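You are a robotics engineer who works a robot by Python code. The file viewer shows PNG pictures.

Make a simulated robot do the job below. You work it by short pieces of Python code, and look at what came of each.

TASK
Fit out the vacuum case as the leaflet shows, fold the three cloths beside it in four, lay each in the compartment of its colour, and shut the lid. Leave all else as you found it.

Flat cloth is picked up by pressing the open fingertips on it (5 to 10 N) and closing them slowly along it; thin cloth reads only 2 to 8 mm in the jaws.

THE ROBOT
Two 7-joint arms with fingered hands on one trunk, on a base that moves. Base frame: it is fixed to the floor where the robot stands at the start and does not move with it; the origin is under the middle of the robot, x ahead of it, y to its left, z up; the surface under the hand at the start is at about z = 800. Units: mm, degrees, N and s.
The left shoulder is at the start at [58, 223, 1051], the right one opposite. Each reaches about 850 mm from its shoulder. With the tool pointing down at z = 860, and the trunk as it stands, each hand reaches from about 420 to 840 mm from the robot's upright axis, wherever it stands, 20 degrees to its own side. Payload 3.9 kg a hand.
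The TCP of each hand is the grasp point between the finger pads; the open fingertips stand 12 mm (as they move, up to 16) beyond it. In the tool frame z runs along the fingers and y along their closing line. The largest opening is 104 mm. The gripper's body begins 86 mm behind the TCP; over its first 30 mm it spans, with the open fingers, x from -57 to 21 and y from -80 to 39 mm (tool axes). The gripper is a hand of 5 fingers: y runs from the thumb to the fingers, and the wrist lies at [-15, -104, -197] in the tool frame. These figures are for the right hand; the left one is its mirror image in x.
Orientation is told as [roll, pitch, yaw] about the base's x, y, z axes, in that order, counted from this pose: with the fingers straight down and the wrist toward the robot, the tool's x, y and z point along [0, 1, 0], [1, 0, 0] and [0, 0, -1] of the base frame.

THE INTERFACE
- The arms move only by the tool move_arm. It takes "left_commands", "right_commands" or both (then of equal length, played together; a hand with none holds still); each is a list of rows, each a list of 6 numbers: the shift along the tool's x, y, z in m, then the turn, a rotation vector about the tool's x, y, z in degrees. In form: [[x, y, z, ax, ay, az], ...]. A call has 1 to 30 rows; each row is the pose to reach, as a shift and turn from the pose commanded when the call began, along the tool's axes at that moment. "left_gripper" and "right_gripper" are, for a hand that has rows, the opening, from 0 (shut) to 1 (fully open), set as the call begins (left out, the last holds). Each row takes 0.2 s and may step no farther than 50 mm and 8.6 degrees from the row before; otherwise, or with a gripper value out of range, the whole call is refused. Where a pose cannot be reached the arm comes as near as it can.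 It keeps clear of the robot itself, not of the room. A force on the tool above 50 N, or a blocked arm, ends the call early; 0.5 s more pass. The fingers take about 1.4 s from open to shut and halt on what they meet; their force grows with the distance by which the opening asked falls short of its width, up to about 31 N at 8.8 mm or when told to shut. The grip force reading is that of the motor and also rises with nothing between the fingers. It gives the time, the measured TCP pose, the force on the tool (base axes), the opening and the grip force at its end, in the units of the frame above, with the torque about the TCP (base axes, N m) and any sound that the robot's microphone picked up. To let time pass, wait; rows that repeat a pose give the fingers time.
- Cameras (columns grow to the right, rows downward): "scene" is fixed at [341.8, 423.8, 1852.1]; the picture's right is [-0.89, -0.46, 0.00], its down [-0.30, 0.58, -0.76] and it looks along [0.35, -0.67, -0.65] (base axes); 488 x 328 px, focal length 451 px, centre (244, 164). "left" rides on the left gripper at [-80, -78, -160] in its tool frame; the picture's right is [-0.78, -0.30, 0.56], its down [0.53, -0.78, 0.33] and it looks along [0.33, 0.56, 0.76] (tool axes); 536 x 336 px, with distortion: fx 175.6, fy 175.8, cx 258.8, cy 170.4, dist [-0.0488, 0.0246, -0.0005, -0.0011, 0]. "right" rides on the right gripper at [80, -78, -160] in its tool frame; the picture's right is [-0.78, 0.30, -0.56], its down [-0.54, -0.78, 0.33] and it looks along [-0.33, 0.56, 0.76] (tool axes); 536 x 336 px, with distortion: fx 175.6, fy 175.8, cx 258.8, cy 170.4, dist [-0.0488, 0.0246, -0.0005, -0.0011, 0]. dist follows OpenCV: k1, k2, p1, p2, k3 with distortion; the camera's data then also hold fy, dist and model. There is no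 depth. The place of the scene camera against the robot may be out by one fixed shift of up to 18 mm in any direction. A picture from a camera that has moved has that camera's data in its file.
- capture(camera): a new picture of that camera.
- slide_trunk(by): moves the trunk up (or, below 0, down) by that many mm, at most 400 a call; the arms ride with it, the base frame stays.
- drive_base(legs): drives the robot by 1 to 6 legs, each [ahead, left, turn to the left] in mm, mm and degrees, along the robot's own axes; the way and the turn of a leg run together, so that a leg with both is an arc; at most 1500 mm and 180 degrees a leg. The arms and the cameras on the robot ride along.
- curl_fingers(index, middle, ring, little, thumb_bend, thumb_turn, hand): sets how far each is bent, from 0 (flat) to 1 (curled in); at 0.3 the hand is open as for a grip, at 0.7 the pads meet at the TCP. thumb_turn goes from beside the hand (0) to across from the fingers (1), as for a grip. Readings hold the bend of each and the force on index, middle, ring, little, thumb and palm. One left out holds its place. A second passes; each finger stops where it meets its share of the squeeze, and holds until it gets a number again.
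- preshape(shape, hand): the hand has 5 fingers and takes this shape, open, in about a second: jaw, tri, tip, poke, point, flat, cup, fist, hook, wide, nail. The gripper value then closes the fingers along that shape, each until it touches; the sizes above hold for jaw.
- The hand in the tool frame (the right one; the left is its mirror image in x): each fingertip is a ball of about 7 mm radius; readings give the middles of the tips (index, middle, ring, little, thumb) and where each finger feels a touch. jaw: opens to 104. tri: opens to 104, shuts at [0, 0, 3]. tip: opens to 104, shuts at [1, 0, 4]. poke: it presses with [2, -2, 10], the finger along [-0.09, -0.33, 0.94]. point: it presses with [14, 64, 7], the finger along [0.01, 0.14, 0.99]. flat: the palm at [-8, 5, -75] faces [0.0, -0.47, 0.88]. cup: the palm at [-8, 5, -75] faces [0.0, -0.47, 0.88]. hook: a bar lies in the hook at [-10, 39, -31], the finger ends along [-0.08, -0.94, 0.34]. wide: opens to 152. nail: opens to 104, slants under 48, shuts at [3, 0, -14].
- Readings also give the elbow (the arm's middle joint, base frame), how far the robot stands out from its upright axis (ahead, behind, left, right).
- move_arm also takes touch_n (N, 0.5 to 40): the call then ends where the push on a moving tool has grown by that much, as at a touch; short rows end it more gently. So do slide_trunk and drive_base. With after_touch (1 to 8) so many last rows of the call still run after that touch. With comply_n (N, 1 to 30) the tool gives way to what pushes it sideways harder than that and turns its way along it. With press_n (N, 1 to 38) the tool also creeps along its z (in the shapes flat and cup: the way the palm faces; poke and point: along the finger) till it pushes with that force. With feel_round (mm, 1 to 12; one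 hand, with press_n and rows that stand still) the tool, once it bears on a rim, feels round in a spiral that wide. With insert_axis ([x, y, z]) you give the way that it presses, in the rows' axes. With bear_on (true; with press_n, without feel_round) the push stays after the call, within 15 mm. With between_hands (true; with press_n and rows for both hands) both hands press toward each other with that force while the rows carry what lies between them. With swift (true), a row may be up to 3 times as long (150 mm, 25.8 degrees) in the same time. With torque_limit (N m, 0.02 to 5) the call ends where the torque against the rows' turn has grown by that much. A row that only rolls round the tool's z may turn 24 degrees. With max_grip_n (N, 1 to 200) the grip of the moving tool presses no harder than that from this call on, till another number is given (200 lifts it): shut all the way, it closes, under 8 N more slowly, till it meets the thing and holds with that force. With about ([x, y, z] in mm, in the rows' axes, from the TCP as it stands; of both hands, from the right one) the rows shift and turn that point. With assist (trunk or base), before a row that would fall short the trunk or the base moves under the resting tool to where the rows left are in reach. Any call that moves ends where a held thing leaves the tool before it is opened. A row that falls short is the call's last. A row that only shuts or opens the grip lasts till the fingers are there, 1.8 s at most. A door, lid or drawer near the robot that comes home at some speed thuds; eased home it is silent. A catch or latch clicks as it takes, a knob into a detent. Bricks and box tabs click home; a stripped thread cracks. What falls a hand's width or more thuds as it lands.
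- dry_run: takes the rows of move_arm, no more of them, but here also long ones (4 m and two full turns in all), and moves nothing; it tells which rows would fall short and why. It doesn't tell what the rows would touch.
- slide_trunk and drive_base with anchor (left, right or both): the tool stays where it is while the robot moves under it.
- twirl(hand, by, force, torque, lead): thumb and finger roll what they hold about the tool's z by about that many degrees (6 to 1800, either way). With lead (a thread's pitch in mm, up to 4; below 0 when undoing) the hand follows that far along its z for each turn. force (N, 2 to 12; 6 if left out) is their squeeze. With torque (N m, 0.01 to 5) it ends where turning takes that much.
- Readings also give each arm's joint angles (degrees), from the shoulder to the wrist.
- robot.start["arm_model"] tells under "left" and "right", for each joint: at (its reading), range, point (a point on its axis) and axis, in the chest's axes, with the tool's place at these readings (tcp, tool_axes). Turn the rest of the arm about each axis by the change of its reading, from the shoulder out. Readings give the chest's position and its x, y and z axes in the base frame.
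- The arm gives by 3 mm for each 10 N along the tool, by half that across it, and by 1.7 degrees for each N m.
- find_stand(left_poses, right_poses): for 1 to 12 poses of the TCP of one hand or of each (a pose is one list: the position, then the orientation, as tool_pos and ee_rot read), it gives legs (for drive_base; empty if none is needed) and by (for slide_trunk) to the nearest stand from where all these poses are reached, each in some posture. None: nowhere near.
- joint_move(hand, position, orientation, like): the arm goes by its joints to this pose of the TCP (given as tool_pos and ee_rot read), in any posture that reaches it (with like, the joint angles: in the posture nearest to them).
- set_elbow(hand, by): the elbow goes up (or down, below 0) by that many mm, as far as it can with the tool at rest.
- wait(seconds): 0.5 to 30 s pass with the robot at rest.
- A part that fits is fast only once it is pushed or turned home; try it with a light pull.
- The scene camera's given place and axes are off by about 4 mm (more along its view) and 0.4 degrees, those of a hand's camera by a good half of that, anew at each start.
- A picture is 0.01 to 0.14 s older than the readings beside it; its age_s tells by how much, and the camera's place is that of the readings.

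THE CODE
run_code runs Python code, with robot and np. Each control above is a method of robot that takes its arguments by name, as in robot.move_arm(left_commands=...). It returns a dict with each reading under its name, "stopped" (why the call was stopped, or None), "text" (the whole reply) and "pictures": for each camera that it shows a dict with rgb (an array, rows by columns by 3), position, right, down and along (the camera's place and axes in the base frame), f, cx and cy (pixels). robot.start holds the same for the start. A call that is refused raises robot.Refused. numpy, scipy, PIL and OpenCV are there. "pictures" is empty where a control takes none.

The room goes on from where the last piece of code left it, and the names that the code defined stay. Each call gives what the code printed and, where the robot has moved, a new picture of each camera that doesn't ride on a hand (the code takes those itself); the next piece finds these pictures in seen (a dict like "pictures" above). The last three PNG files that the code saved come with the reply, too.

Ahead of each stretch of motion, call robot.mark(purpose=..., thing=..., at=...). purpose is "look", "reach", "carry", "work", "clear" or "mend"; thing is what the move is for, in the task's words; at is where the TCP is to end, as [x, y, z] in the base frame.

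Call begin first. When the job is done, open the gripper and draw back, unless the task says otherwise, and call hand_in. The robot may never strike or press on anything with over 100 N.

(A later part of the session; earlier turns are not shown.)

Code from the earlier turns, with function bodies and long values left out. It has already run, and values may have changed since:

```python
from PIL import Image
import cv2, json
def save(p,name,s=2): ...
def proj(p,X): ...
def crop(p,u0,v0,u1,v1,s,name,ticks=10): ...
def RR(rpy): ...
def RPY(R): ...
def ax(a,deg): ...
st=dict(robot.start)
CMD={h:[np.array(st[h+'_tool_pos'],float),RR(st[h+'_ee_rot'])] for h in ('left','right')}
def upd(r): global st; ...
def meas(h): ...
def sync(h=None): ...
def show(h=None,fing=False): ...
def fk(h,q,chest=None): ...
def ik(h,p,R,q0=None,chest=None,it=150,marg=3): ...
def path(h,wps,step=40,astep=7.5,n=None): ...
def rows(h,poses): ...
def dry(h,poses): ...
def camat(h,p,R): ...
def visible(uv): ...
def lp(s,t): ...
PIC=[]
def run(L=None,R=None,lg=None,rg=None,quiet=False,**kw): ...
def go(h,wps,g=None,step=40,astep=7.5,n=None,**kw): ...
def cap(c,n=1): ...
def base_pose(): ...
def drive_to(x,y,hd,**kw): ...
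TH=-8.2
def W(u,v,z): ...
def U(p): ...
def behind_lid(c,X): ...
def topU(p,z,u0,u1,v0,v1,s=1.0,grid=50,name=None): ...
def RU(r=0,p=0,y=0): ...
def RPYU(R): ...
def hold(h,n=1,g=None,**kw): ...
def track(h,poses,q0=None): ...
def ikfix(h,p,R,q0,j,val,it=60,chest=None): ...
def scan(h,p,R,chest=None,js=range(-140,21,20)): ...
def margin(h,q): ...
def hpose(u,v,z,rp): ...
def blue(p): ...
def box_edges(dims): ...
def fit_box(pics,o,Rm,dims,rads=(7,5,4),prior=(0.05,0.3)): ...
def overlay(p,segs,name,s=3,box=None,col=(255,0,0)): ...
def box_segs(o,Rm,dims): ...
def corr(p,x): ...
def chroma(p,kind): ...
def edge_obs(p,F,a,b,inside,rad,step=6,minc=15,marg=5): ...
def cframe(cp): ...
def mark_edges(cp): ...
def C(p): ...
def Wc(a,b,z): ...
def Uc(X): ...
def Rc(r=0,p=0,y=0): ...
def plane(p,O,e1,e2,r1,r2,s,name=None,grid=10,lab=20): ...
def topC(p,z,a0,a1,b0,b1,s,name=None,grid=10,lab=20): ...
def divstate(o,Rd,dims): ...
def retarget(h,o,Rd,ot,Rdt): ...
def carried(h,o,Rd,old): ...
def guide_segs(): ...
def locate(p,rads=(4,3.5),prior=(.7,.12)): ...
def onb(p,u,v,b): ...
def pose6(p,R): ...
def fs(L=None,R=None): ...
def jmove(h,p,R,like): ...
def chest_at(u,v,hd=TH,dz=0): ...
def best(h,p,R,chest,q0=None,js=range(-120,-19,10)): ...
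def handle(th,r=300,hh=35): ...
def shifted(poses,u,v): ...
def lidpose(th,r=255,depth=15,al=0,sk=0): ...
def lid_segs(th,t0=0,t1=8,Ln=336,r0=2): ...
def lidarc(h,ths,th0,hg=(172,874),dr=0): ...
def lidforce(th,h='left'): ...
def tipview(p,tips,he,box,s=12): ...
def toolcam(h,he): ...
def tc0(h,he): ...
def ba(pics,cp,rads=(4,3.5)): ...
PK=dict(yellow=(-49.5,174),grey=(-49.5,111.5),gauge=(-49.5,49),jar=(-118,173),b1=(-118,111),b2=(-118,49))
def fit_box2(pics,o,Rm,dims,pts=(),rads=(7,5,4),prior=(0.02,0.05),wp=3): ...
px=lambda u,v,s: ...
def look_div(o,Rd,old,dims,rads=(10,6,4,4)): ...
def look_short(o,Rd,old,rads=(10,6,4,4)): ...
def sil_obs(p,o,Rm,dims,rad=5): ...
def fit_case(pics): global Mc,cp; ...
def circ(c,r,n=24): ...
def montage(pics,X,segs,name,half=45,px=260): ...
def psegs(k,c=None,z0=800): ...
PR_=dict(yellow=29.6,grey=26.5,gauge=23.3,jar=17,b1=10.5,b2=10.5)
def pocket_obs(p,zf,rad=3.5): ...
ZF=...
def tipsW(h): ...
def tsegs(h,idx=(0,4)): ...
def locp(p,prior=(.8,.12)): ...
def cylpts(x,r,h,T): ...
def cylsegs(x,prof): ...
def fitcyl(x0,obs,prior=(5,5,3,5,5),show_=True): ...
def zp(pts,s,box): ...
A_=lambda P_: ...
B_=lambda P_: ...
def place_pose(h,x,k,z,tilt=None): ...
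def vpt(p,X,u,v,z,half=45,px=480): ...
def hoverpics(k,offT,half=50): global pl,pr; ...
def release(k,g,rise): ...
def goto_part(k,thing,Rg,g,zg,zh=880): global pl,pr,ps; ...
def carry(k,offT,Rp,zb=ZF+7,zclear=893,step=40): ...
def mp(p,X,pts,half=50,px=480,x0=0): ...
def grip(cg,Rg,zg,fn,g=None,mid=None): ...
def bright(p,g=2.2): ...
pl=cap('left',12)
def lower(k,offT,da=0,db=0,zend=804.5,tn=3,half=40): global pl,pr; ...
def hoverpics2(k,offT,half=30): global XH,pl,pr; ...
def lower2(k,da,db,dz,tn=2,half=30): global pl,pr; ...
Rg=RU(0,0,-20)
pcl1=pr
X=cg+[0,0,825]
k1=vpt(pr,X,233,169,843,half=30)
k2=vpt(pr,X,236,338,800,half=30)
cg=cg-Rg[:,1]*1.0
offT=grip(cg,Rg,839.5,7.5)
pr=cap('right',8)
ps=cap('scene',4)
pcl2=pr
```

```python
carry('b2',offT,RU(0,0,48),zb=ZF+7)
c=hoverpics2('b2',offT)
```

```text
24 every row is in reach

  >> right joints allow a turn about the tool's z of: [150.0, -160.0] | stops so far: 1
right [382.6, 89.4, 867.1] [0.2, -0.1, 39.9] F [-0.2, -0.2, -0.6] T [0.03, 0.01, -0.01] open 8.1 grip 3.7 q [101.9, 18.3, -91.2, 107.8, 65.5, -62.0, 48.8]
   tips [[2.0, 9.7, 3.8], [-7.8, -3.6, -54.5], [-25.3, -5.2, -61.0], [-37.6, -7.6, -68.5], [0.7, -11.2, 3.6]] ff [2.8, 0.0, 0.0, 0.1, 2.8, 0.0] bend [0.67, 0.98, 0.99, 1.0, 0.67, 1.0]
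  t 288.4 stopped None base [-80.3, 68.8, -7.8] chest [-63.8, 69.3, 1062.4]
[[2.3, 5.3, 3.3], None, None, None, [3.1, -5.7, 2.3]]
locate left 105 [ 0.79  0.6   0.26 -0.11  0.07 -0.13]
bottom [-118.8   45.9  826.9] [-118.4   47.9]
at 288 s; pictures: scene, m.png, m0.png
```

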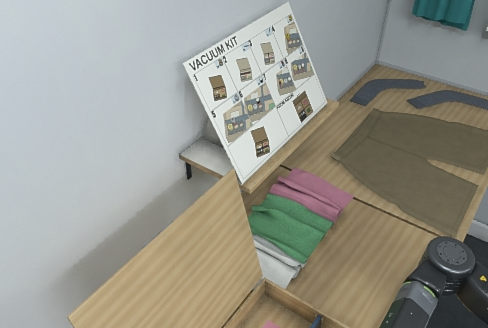

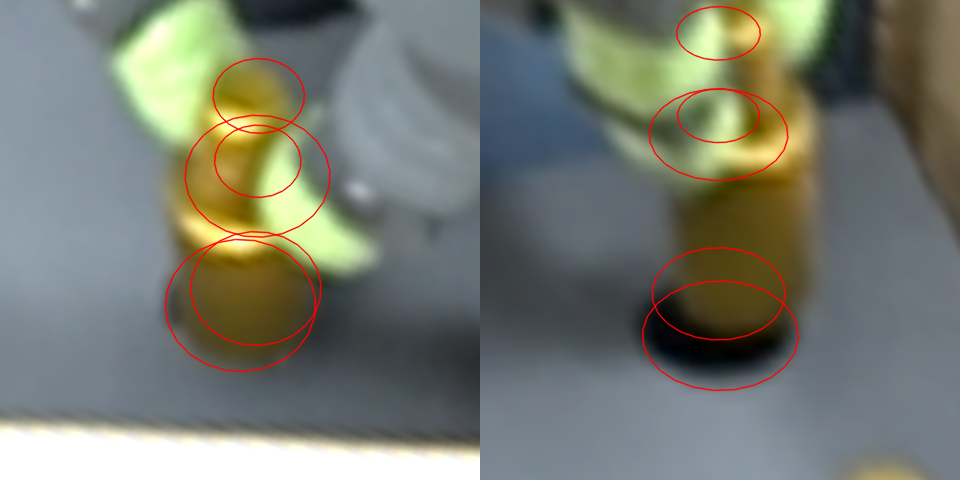

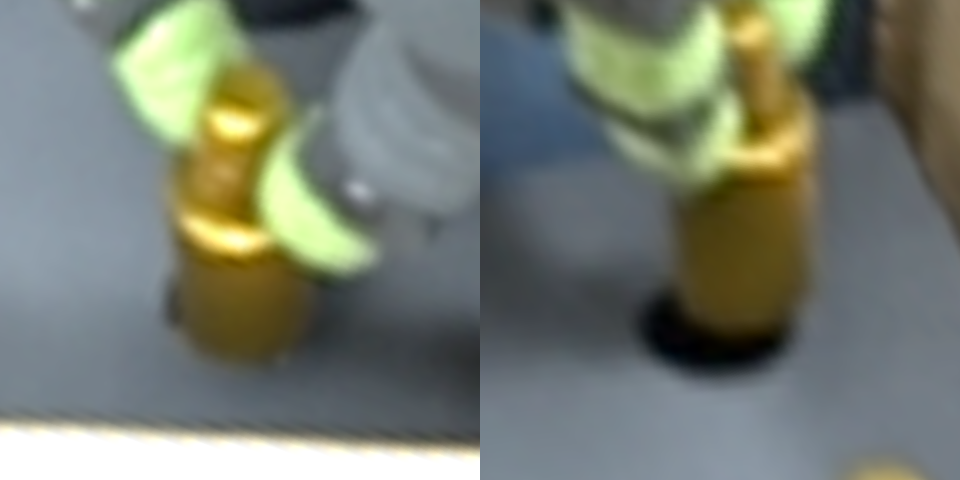

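```python
lower2('b2',3.6,0.7,19.5)
```

```text
>> right joints allow a turn about the tool's z of: [150.0, -170.0] | stops so far: 1
right [384.8, 92.3, 848.7] [0.2, -0.1, 39.9] F [-0.1, -0.2, -0.6] T [-0.01, -0.03, -0.01] open 8.2 grip 3.5 q [99.7, 17.9, -92.4, 106.9, 62.8, -60.8, 48.9]
   tips [[2.0, 9.7, 3.8], [-7.8, -3.6, -54.5], [-25.3, -5.2, -61.0], [-37.6, -7.6, -68.5], [-0.2, -11.2, 3.0]] ff [2.8, 0.1, 0.1, 0.0, 2.7, 0.0] bend [0.67, 0.98, 0.99, 1.0, 0.67, 1.0]
  t 290.0 stopped None base [-80.3, 68.8, -7.8] chest [-63.7, 69.4, 1062.4]
went down 18.399999999999977
locate left 103 [ 0.82  0.46  0.37 -0.12  0.08 -0.11]
at 290 s; pictures: scene, m.png
```

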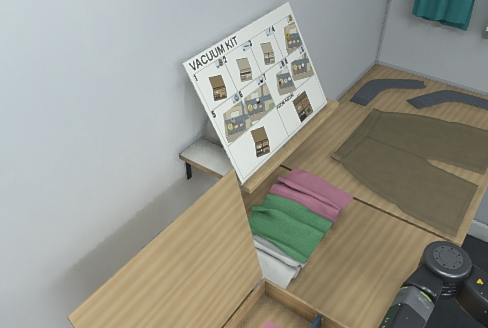

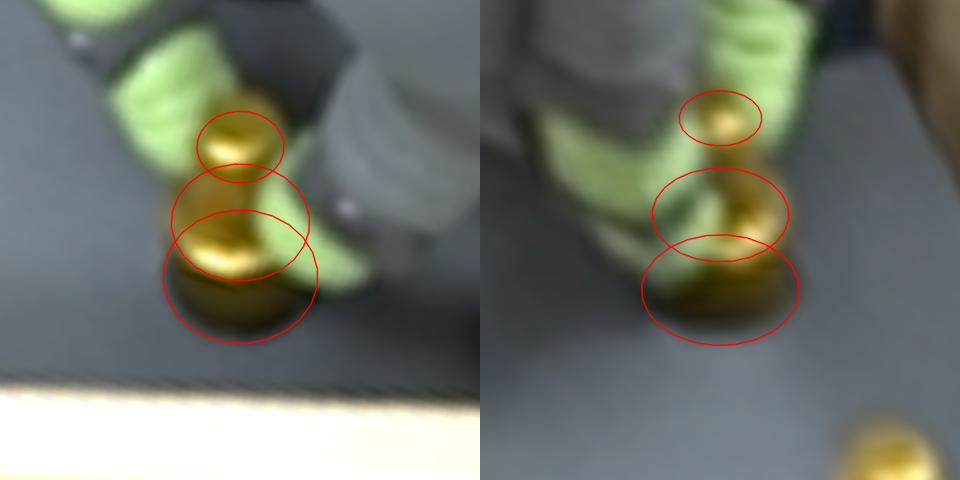

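```python
release('amber bottle',0.2,75)
pl=cap('left',6); ps=cap('scene',10); pr=cap('right',6)
crop(pl,320,60,480,180,6,'l.png')
topU(C(ps),803,450,920,-720,-80,1.6,name='a.png');
crop(ps,235,155,365,300,7,'b.png')
```

```text
>> right joints allow a turn about the tool's z of: [150.0, -170.0] | stops so far: 1
  >> right joints allow a turn about the tool's z of: [130.0, -140.0] | stops so far: 1
at 293 s; pictures: scene, l.png, a.png, b.png
```

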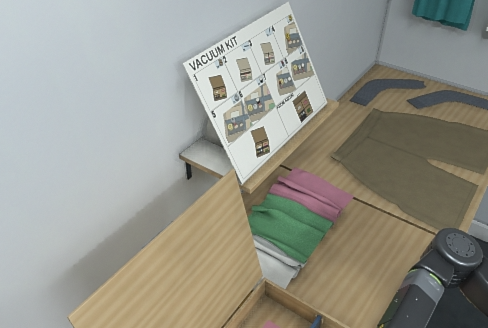

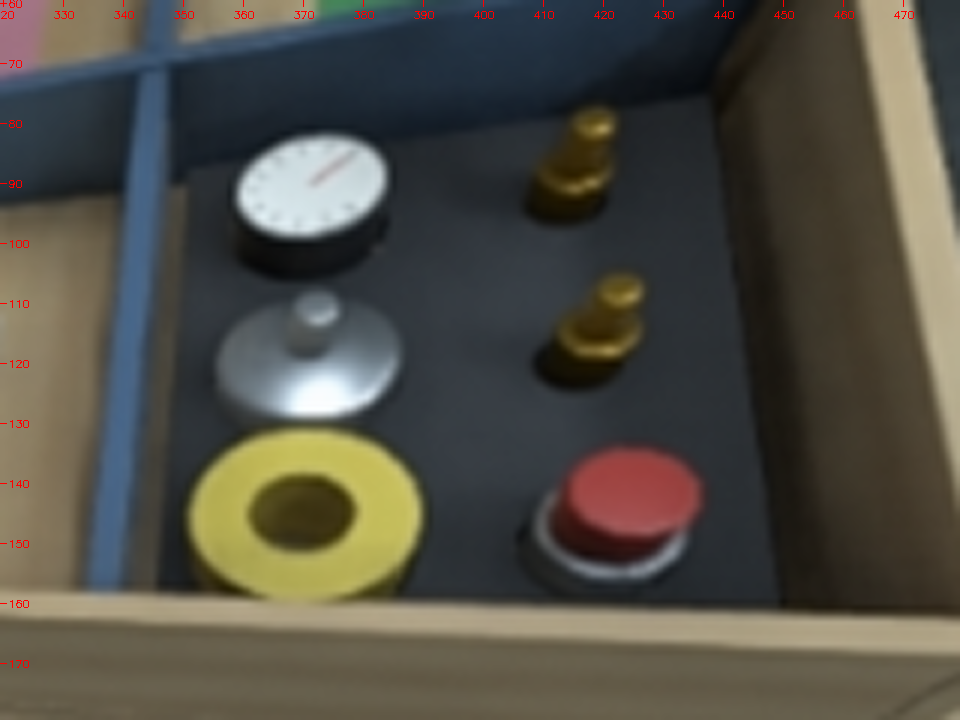

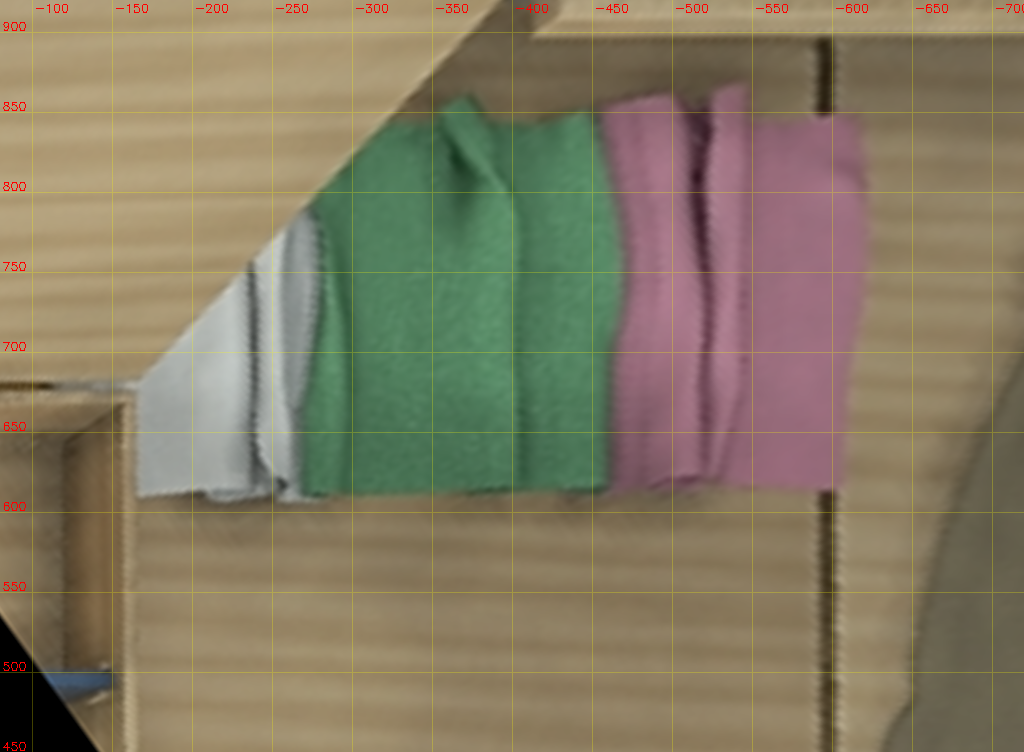

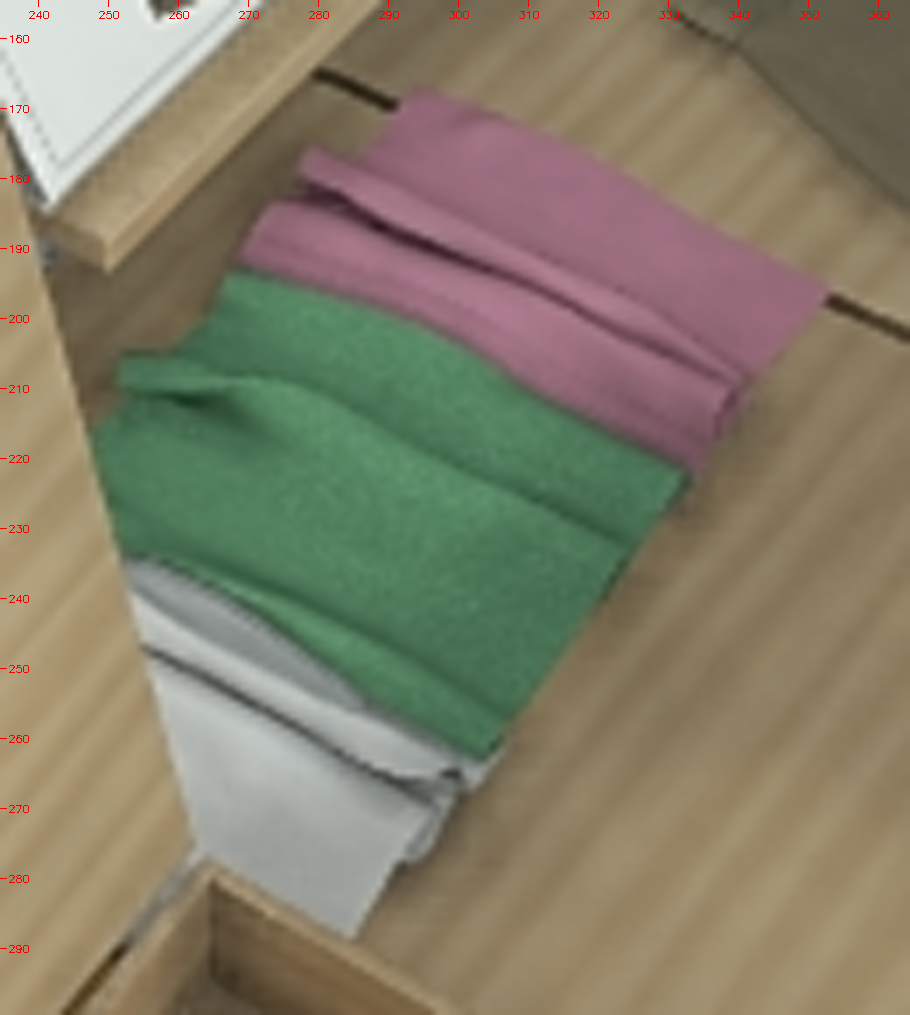

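```python
crop(bright(pcl1,1.4),90,120,290,210,5,'a.png')
crop(bright(pcl2,1.4),90,120,290,210,5,'b.png')
for i,p in enumerate(PIC):
    if p['cam']!='scene':
        pos=U(p['position']); uv=proj(p,W(612,-230,805))
        if not np.isnan(uv).any() and 20<uv[0]<516 and 20<uv[1]<316 and np.linalg.norm(pos-[612,-230,805])<330: print(i,p['cam'],p['t'] if 't' in p else '',pos.round(),uv.round())
```

```text
6 right 11.7 [ 441. -312. 1048.] [158. 106.]
7 right 14.8 [ 440. -309.  970.] [167.  66.]
8 right 17.5 [ 439. -310.  971.] [168.  66.]
9 right 19.3 [ 439. -311.  970.] [166.  65.]
10 right 20.6 [ 439. -310.  987.] [163.  77.]
11 right 21.7 [ 438. -310. 1005.] [161.  87.]
103 right 232.2 [ 431. -187. 1028.] [271. 202.]
106 right 235.2 [ 432. -188.  986.] [289. 197.]
at 293 s; pictures: a.png, b.png
```

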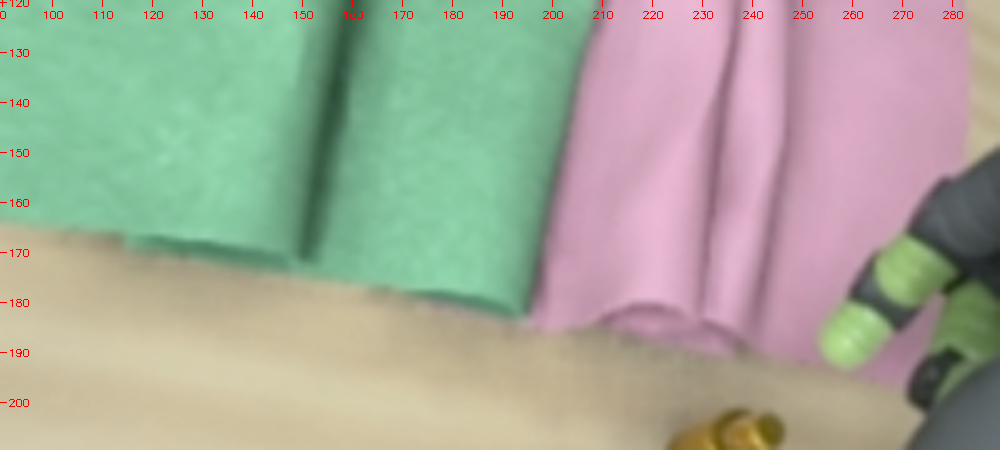

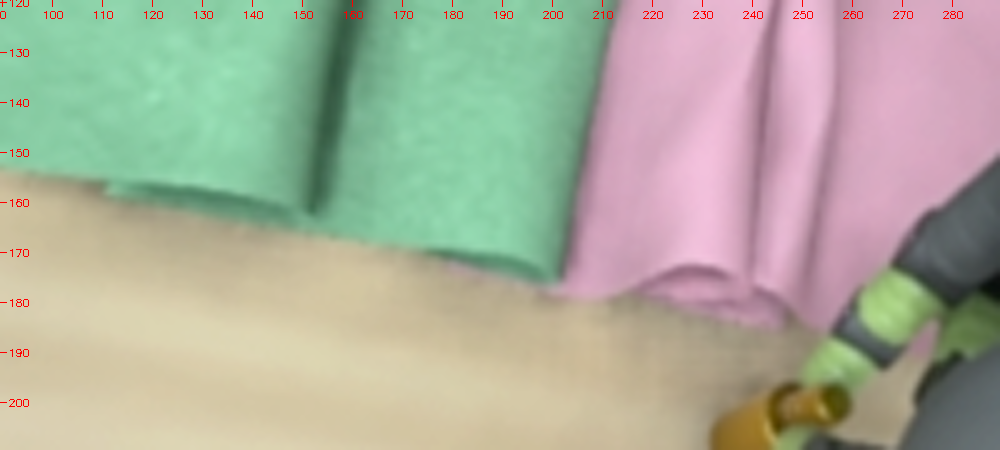

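```python
save(PIC[7],'a.png',2); save(PIC[106],'b.png',2)
im1=topU(C(bright(PIC[7],1.3)),803,570,900,-520,-40,2.0,name=None)
im2=topU(C(bright(pcl2,1.3)),803,570,900,-700,-220,2.0,name=None)
Image.fromarray(np.vstack([im1,im2])).save('c.png')
```

```text
at 293 s; pictures: a.png, b.png, c.png
```

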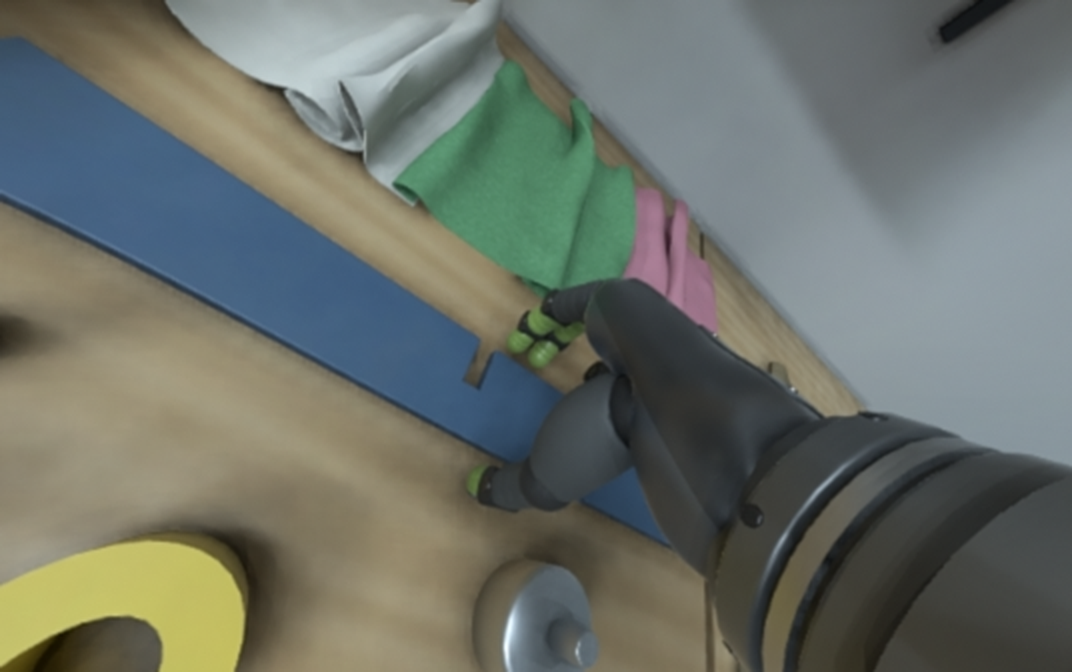

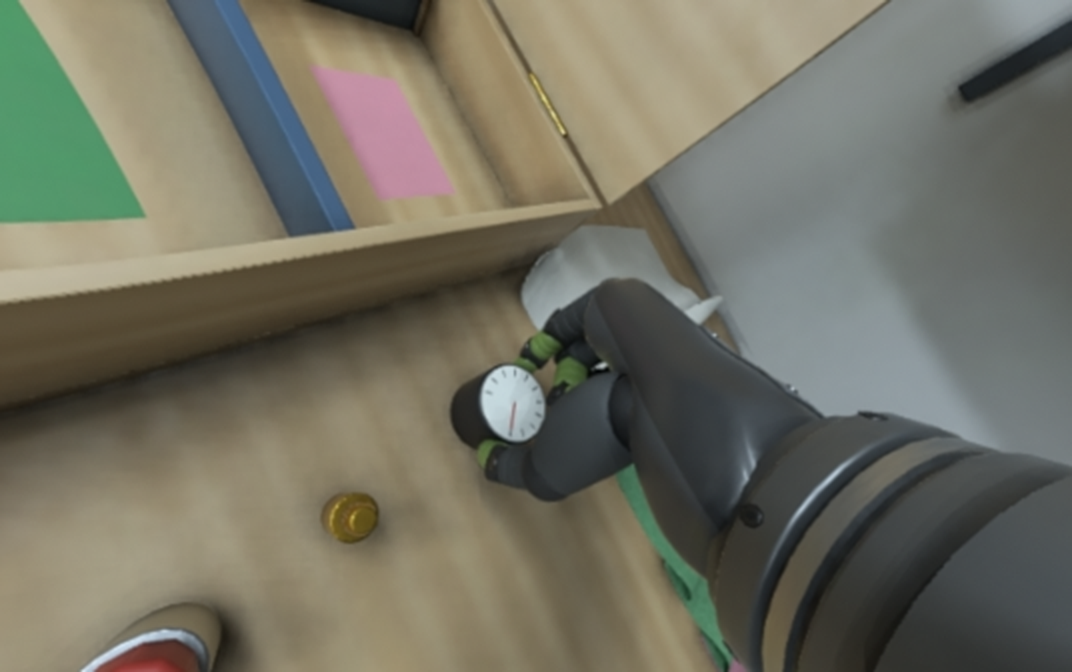

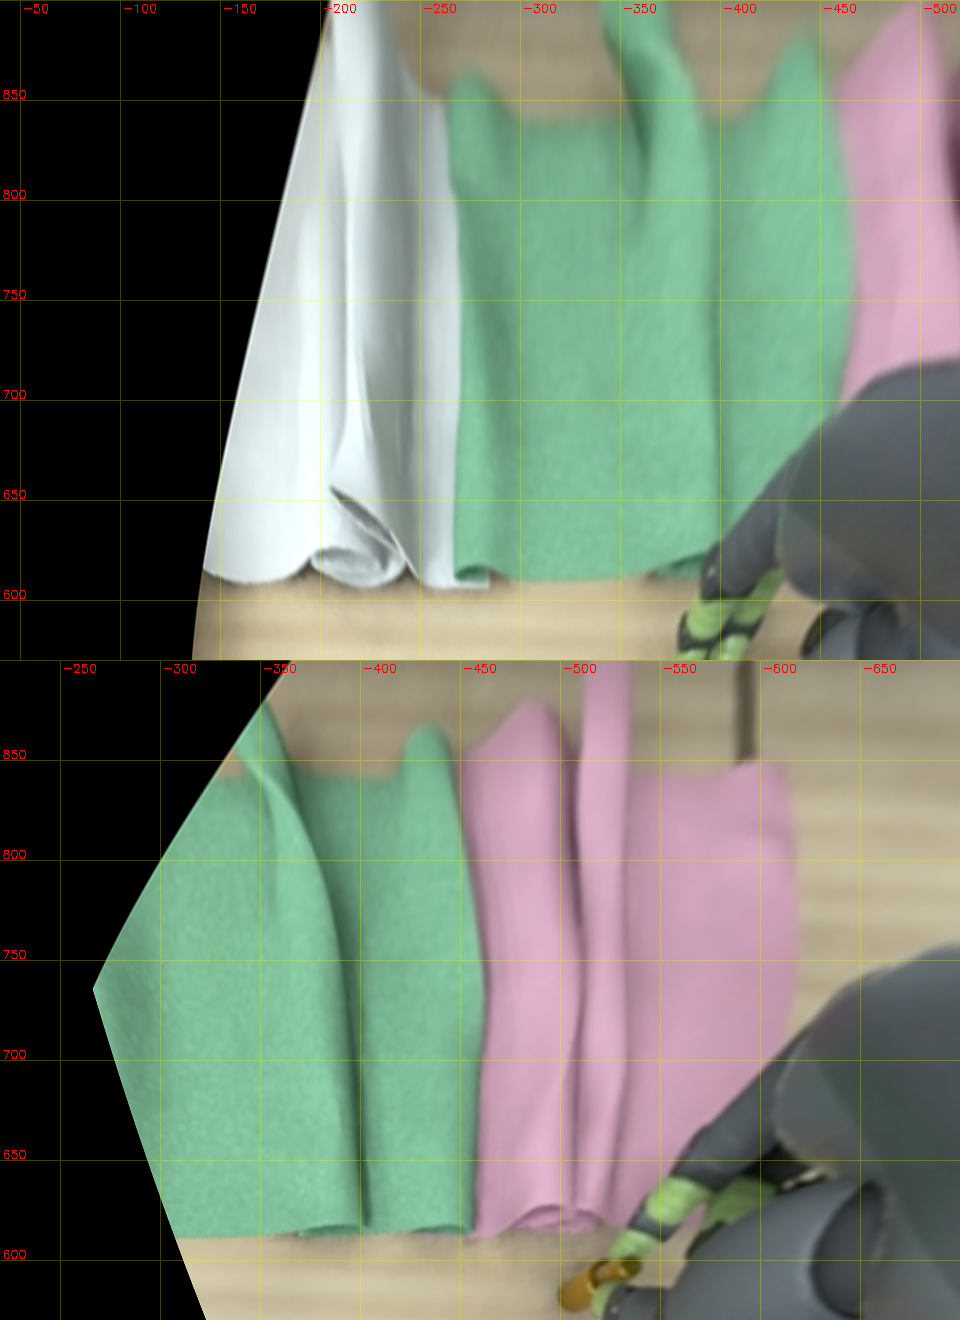

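```python
print([ (j['range']) for j in robot.start['arm_model']['right']['joints']] if 'joints' in robot.start['arm_model']['right'] else robot.start['arm_model']['right'].keys())
for bu in(-100,-140):
  ch=chest_at(bu,-350)
  print('base u',bu)
  for h,u,v,z,r in [('left',640,-295,812,(0,0,0)),('left',640,-295,812,(0,0,-30)),('left',640,-150,812,(0,0,-20)),('right',635,-590,812,(0,0,30)),('left',635,-445,812,(0,0,-40)),
    ('left',420,-220,1030,(0,0,-30)),('right',420,-500,1030,(0,0,30)),('right',420,-500,1030,(0,-25,30)),('right',380,-500,812,(0,0,30)),('right',330,-500,812,(0,0,30)),('right',440,-220,812,(0,0,90)),('left',440,-500,812,(0,0,-90)),
    ('left',400,-10,830,(0,0,0)),('left',520,-10,830,(0,0,0)),('left',520,209,830,(0,0,20))]:
    print(h,u,v,z,r,best(h,W(u,v,z),RU(*r),ch))
```

```text
dict_keys(['at', 'range', 'point', 'axis', 'slides', 'tcp', 'tool_axes'])
base u -100
left 640 -295 812 (0, 0, 0) (28, array([  98.,    5., -100.,   41.,   71.,  -54.,   46.]))
left 640 -295 812 (0, 0, -30) (30, array([ 95.,   7., -90.,  34.,  90., -49.,  -3.]))
left 640 -150 812 (0, 0, -20) (44, array([  98.,   24., -100.,   46.,   95.,  -45.,    2.]))
right 635 -590 812 (0, 0, 30) (37, array([ 101.,   25., -110.,   39.,  122.,  -45.,  -27.]))
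left 635 -445 812 (0, 0, -40) (-999, None)
left 420 -220 1030 (0, 0, -30) (40, array([123.,  45., -90., 104.,  92., -70.,  32.]))
right 420 -500 1030 (0, 0, 30) (40, array([123.,  48., -90., 104.,  93., -70.,  29.]))
right 420 -500 1030 (0, -25, 30) (22, array([ 143.,   59., -120.,  122.,   69.,  -35.,   51.]))
right 380 -500 812 (0, 0, 30) (24, array([ 116.,   51., -120.,  120.,   60.,  -43.,   54.]))
right 330 -500 812 (0, 0, 30) (13, array([ 34.,  29., -20., 131.,  41., -99.,  14.]))
right 440 -220 812 (0, 0, 90) (26, array([ 94.,   3., -90.,  61., 108., -57., -39.]))
left 440 -500 812 (0, 0, -90) (22, array([ 94.,  -1., -90.,  57., 108., -57., -39.]))
left 400 -10 830 (0, 0, 0) (28, array([ 112.,   75., -110.,  116.,   61.,  -55.,   52.]))
left 520 -10 830 (0, 0, 0) (56, array([ 95.,  58., -90.,  88.,  66., -56.,  38.]))
left 520 209 830 (0, 0, 20) (61, array([ 89.,  64., -80.,  63.,  72., -54.,  23.]))
base u -140
left 640 -295 812 (0, 0, 0) (-999, None)
left 640 -295 812 (0, 0, -30) (-999, None)
left 640 -150 812 (0, 0, -20) (-999, None)
right 635 -590 812 (0, 0, 30) (-999, None)
left 635 -445 812 (0, 0, -40) (-999, None)
left 420 -220 1030 (0, 0, -30) (46, array([121.,  41., -90.,  94.,  92., -69.,  27.]))
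right 420 -500 1030 (0, 0, 30) (46, array([121.,  44., -90.,  94.,  93., -69.,  23.]))
right 420 -500 1030 (0, -25, 30) (30, array([ 71.,  41., -30., 114.,  58., -77.,  21.]))
right 380 -500 812 (0, 0, 30) (33, array([ 108.,   50., -110.,  111.,   65.,  -45.,   44.]))
right 330 -500 812 (0, 0, 30) (22, array([ 108.,   55., -110.,  122.,   59.,  -49.,   51.]))
right 440 -220 812 (0, 0, 90) (20, array([ 94.,  -3., -90.,  44., 114., -61., -51.]))
left 440 -500 812 (0, 0, -90) (15, array([ 90.,  -8., -80.,  39., 103., -65., -50.]))
left 400 -10 830 (0, 0, 0) (36, array([ 56.,  62., -40., 108.,  54., -74.,  35.]))
left 520 -10 830 (0, 0, 0) (57, array([ 96.,  51., -90.,  77.,  70., -54.,  32.]))
left 520 209 830 (0, 0, 20) (46, array([ 75.,  49., -40.,  48.,  51., -65.,   9.]))
at 293 s; pictures: none, as the robot has not moved
```

```python
ch=chest_at(-75,-360)
for h,u,v,z,r in [('left',635,-445,812,(0,0,-40)),('left',635,-445,812,(0,0,-25)),('right',635,-590,812,(0,0,30)),('right',640,-416,812,(0,0,0)),('right',420,-500,1030,(0,0,30)),('right',400,-500,812,(0,0,30)),('left',520,209,830,(0,0,20))]:
    print(h,u,v,z,r,best(h,W(u,v,z),RU(*r),ch))
b=W(-75,-360,0)
robot.mark(purpose='reach',thing='green cloth',at=W(640,-416,812).round(1).tolist())
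drive_to(b[0],b[1],TH)
print(U(np.r_[base_pose()[:2],0]),U(meas('left')[0]),U(meas('right')[0]))
pl=cap('left',6); pr=cap('right',6); save(pl,'l.png',2); save(pr,'r.png',2)
```

```text
left 635 -445 812 (0, 0, -40) (5, array([ 94., -18., -80.,   7.,  89., -51., -19.]))
left 635 -445 812 (0, 0, -25) (11, array([ 92., -12., -80.,  25.,  68., -52.,  15.]))
right 635 -590 812 (0, 0, 30) (51, array([ 94.,  32., -90.,  53.,  96., -49., -13.]))
right 640 -416 812 (0, 0, 0) (34, array([ 94.,  11., -90.,  54.,  59., -61.,  51.]))
right 420 -500 1030 (0, 0, 30) (35, array([ 132.,   49., -100.,  109.,   96.,  -65.,   33.]))
right 400 -500 812 (0, 0, 30) (23, array([ 116.,   50., -120.,  121.,   58.,  -44.,   57.]))
left 520 209 830 (0, 0, 20) (61, array([ 89.,  69., -80.,  68.,  72., -54.,  24.]))
left [554.1, -73.1, 973.8] [-10.3, 0.3, -63.3] F [-1.0, 0.3, -0.9] T [-0.01, -0.01, -0.01] open 31.7 grip 0.0 q [103.3, 33.9, -56.0, 24.0, 95.2, -98.9, -56.6]
right [339.1, -325.3, 922.7] [0.2, 0.0, 39.4] F [-0.1, 0.5, -0.1] T [0.0, -0.01, 0.0] open 21.7 grip 0.0 q [107.1, 17.6, -87.2, 105.6, 73.2, -65.2, 45.7]
  t 295.4 stopped None base [-130.6, -345.7, -8.4] chest [-110.4, -345.5, 1063.4]
[ -79.95795337 -360.79298177    0.        ] [558.8611846    6.67804969 973.8       ] [ 382.03031204 -273.60873649  922.7       ]
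at 295 s; pictures: scene, l.png, r.png
```

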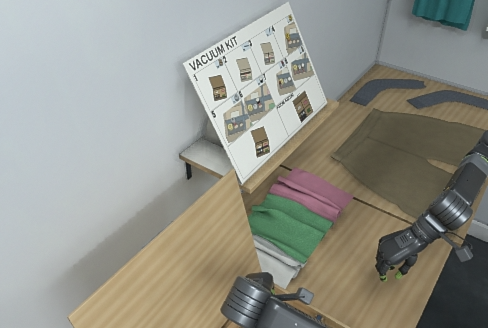

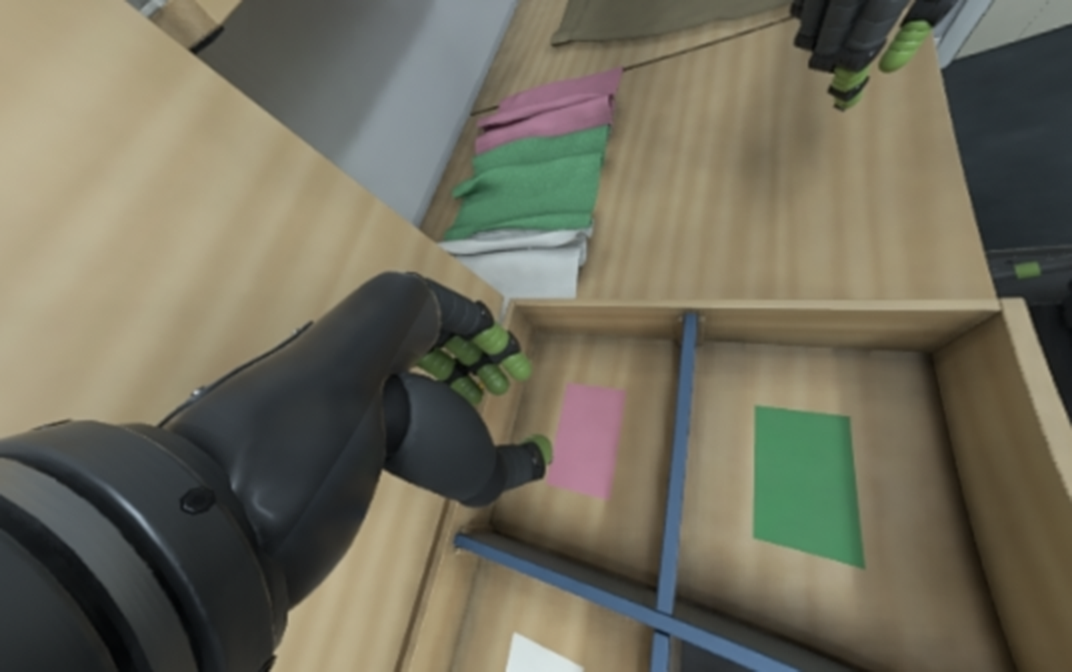

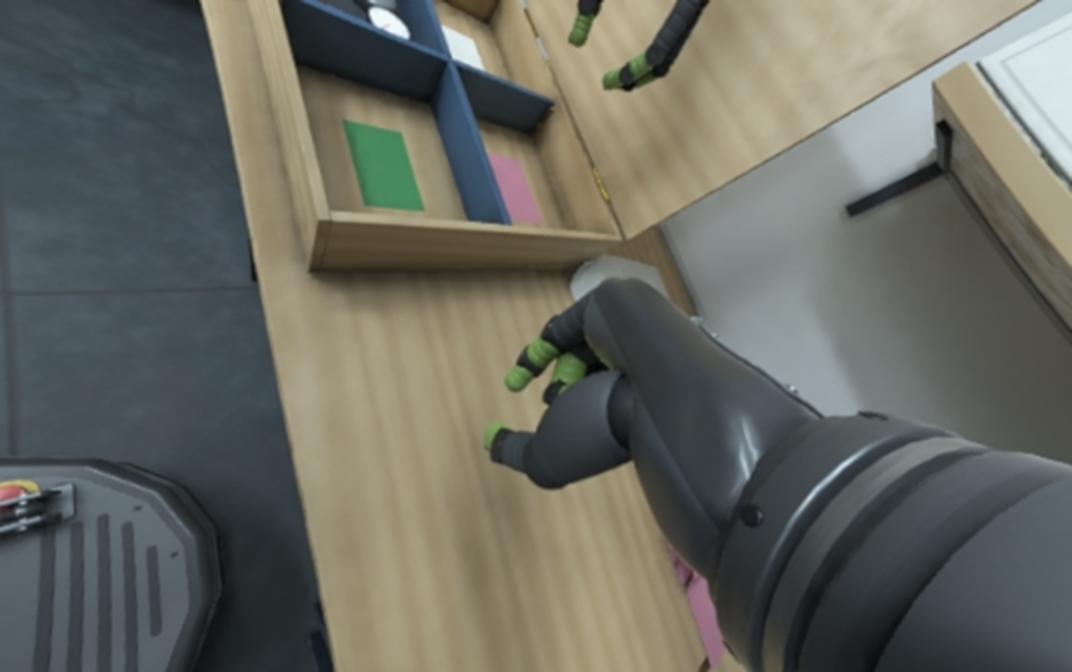

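```python
Rg=RU(0,0,4)
go('right',[(W(560,-385,880),RU(0,0,14),45),(W(645,-415,842),Rg,30)],g=0.38); show('right',True)
pr=cap('right',8); ps=cap('scene',6); pl=cap('left',6)
def tops(pics,u0,u1,v0,v1,s,name,z=803,marks=(),g=1.2):
    ims=[]
    for p in pics:
        im=topU(C(bright(p,g)),z,u0,u1,v0,v1,s,name=None)
        for m in marks:
            cv2.circle(im,(int((v1-m[1])*s),int((u1-m[0])*s)),int(7*s),(255,0,0),1)
        ims.append(im)
    Image.fromarray(np.vstack(ims) if (v1-v0)>1.3*(u1-u0) else np.hstack(ims)).save(name)
T=[U(t) for t in tipsW('right')]; print(np.round(T[0]),np.round(T[4]))
tops([pr,ps],570,730,-520,-240,3.2,'a.png',marks=[T[0],T[4]]); save(pr,'r.png',2)
```

```text
right [579.6, -502.5, 842.3] [0.1, 0.0, -4.1] F [0.7, 0.0, -0.4] T [-0.02, -0.05, -0.02] open 39.5 grip 0.1 q [98.0, 10.8, -91.5, 53.1, 64.8, -59.7, 45.4]
  t 297.7 stopped None base [-130.6, -345.8, -8.5] chest [-110.3, -347.8, 1064.7]
  >> right joints allow a turn about the tool's z of: [50.0, -50.0] | stops so far: 1
right [579.6, -502.5, 842.3] [0.1, 0.0, -4.1] F [0.7, 0.0, -0.4] T [-0.02, -0.05, -0.02] open 39.5 grip 0.1 q [98.0, 10.8, -91.5, 53.1, 64.8, -59.7, 45.4]
   tips [[0.1, 26.5, 4.3], [-9.6, -3.9, -47.3], [-24.5, -6.9, -55.6], [-37.1, -7.7, -62.1], [-0.3, -28.4, 3.1]] ff [0.1, 0.0, 0.0, 0.1, 0.1, 0.1] bend [0.54, 0.93, 0.95, 0.96, 0.55, 1.0]
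  t 297.7 stopped None base [-130.6, -345.8, -8.5] chest [-110.3, -347.8, 1064.7]
[ 672. -413.  838.] [ 617. -417.  839.]
at 298 s; pictures: scene, a.png, r.png
```

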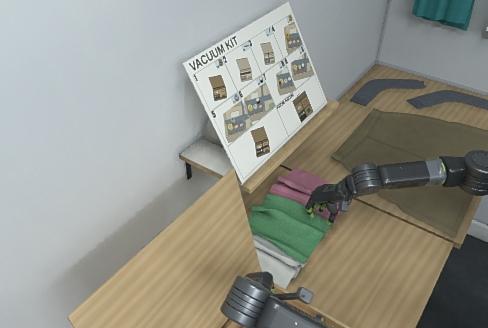

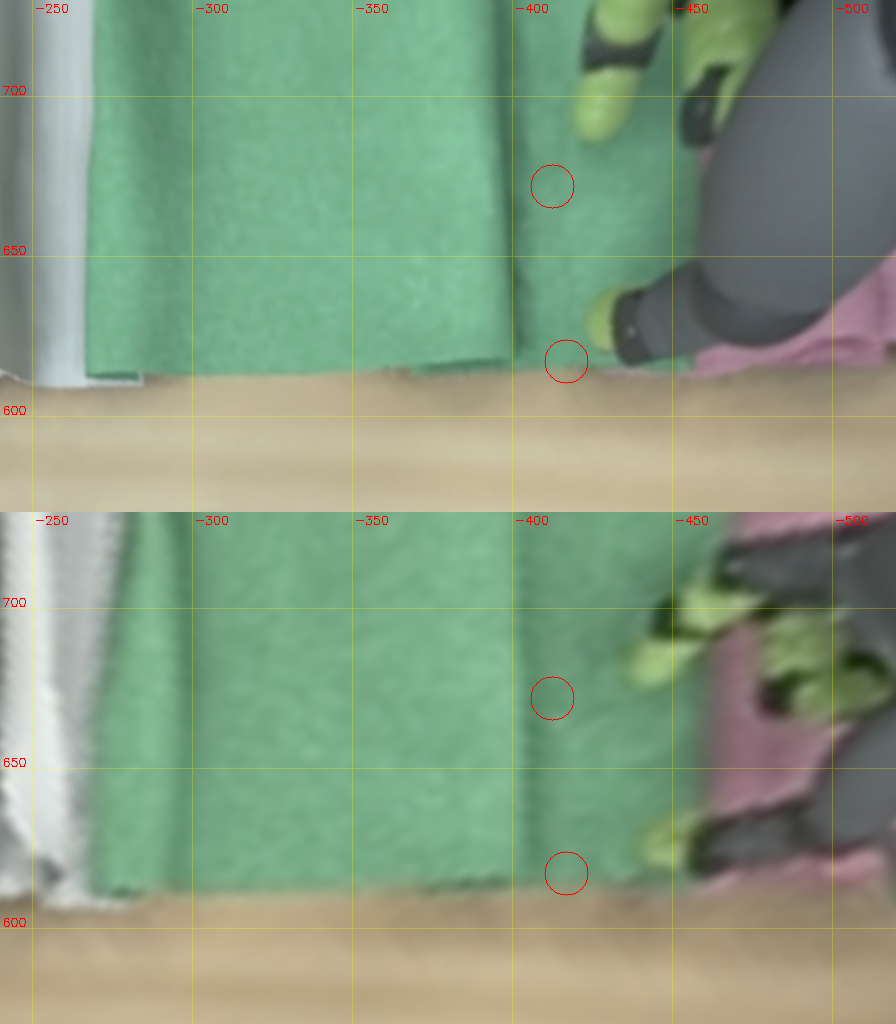

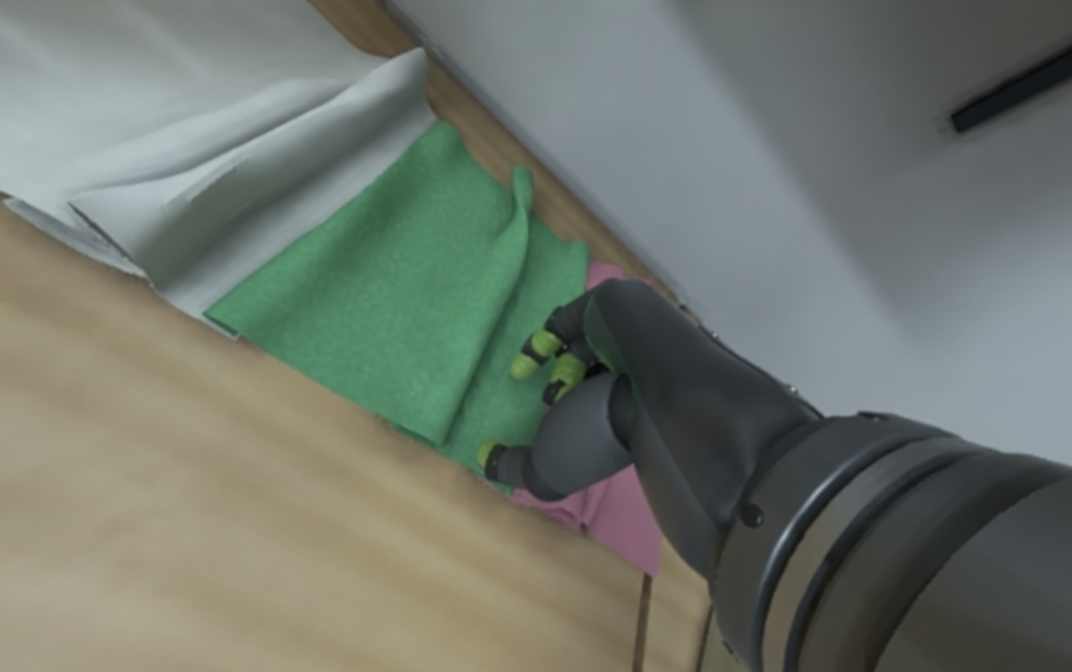

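```python
go('right',[(W(651,-412.5,822),Rg,20),(W(651,-412.5,808),Rg,4)],touch_n=3,quiet=True); show('right',True)
robot.mark(purpose='work',thing='green cloth',at=W(651,-412.5,812).round(1).tolist())
hold('right',12,g=0,press_n=6,max_grip_n=25); show('right',True); print(st['right_touch'])
pr=cap('right',8); crop(bright(pr,1.4),180,150,320,270,7,'a.png')
```

```text
>> right joints allow a turn about the tool's z of: [40.0, -40.0] | stops so far: 1 | stopped in row 6 (right hand): the force on the tool changed by as much as was asked; the commanded pose now lies on the row's line, as far along as the tool got
right [586.1, -502.5, 812.2] [0.1, -0.1, -4.1] F [-0.2, -0.7, 1.7] T [-0.03, 0.0, 0.02] open 39.5 grip 0.0 q [94.9, 8.9, -91.4, 49.1, 63.3, -56.7, 44.4]
   tips [[-0.2, 25.5, 3.9], [-9.6, -3.9, -47.3], [-24.5, -6.9, -55.6], [-37.1, -7.7, -62.1], [-0.3, -28.4, 3.1]] ff [0.6, 0.0, 0.1, 0.0, 0.0, 0.1] bend [0.55, 0.93, 0.95, 0.96, 0.55, 1.0]
  t 300.0 stopped stopped in row 6 (right hand): the force on the tool changed by as much as was asked; the commanded pose now lies on the row's line, as far along as the tool got base [-130.6, -345.8, -8.5] chest [-110.5, -347.9, 1064.7]
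right [585.4, -500.8, 813.1] [0.2, -0.3, -4.1] F [-0.9, -0.7, 5.9] T [0.01, 0.05, 0.03] open 0.1 grip 25.1 q [94.9, 9.0, -91.3, 49.3, 63.1, -56.7, 44.6]
  t 303.6 stopped None base [-130.6, -345.8, -8.5] chest [-111.9, -347.0, 1064.3]
  >> right joints allow a turn about the tool's z of: [40.0, -40.0] | stops so far: 1
right [585.4, -500.8, 813.1] [0.2, -0.3, -4.1] F [-0.9, -0.7, 5.9] T [0.01, 0.05, 0.03] open 0.1 grip 25.1 q [94.9, 9.0, -91.3, 49.3, 63.1, -56.7, 44.6]
   tips [[1.8, 4.2, 4.3], [-8.8, -3.1, -57.9], [-25.1, -6.5, -64.8], [-37.9, -5.4, -69.7], [-1.2, -8.8, 4.9]] ff [0.0, 0.0, 0.0, 0.0, 0.0, 0.1] bend [0.68, 1.0, 1.0, 1.0, 0.7, 1.0]
  t 303.6 stopped None base [-130.6, -345.8, -8.5] chest [-111.9, -347.0, 1064.3]
[[3.0, 28.4, 12.0], None, None, None, None]
at 304 s; pictures: scene, a.png
```

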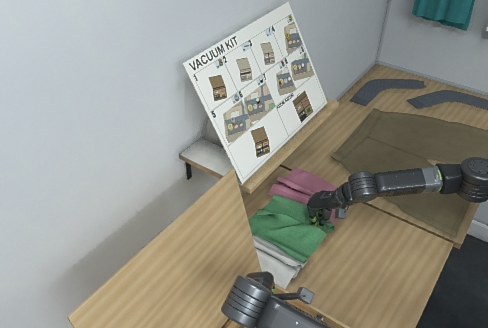

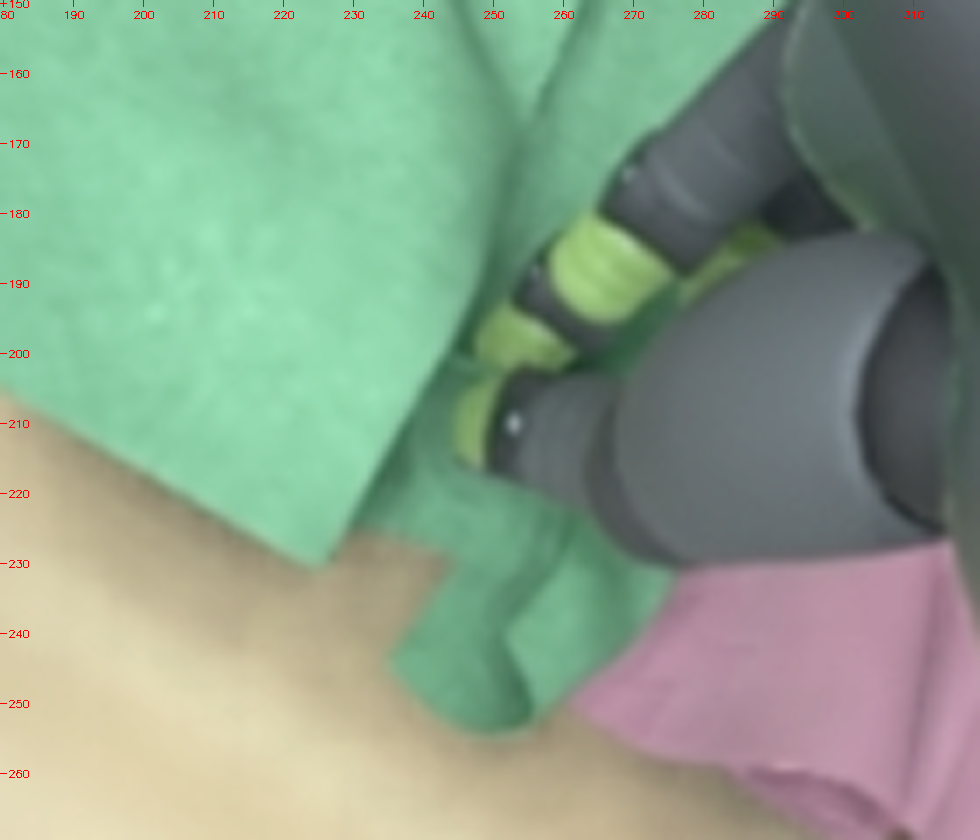

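```python
robot.mark(purpose='carry',thing='green cloth',at=W(480,-490,900).round(1).tolist())
go('right',[(W(648,-413,825),Rg,7),(W(635,-420,855),Rg,15)]); show('right',True)
pr=cap('right',8); pl=cap('left',6); ps=cap('scene',6); crop(bright(pr,1.3),130,120,330,290,5,'a.png'); crop(ps,235,155,365,300,6,'b.png'); crop(pl,210,20,340,150,7,'c.png')
```

```text
right [567.5, -509.0, 852.5] [-0.2, 0.3, -4.1] F [0.7, -0.5, -0.1] T [-0.02, 0.02, 0.01] open 0.1 grip 25.2 q [98.2, 13.2, -89.8, 57.5, 63.5, -62.4, 46.4]
  t 305.0 stopped None base [-130.6, -345.8, -8.5] chest [-112.3, -348.3, 1064.2]
  >> right joints allow a turn about the tool's z of: [50.0, -60.0] | stops so far: 1
right [567.5, -509.0, 852.5] [-0.2, 0.3, -4.1] F [0.7, -0.5, -0.1] T [-0.02, 0.02, 0.01] open 0.1 grip 25.2 q [98.2, 13.2, -89.8, 57.5, 63.5, -62.4, 46.4]
   tips [[1.6, 5.5, 4.2], [-8.1, -1.6, -58.8], [-25.3, -5.0, -65.9], [-37.3, -5.6, -69.6], [-1.3, -8.0, 3.6]] ff [0.0, 0.1, 0.0, 0.0, 0.0, 0.1] bend [0.68, 1.0, 1.0, 1.0, 0.7, 1.0]
  t 305.0 stopped None base [-130.6, -345.8, -8.5] chest [-112.3, -348.3, 1064.2]
at 305 s; pictures: scene, a.png, b.png, c.png
```

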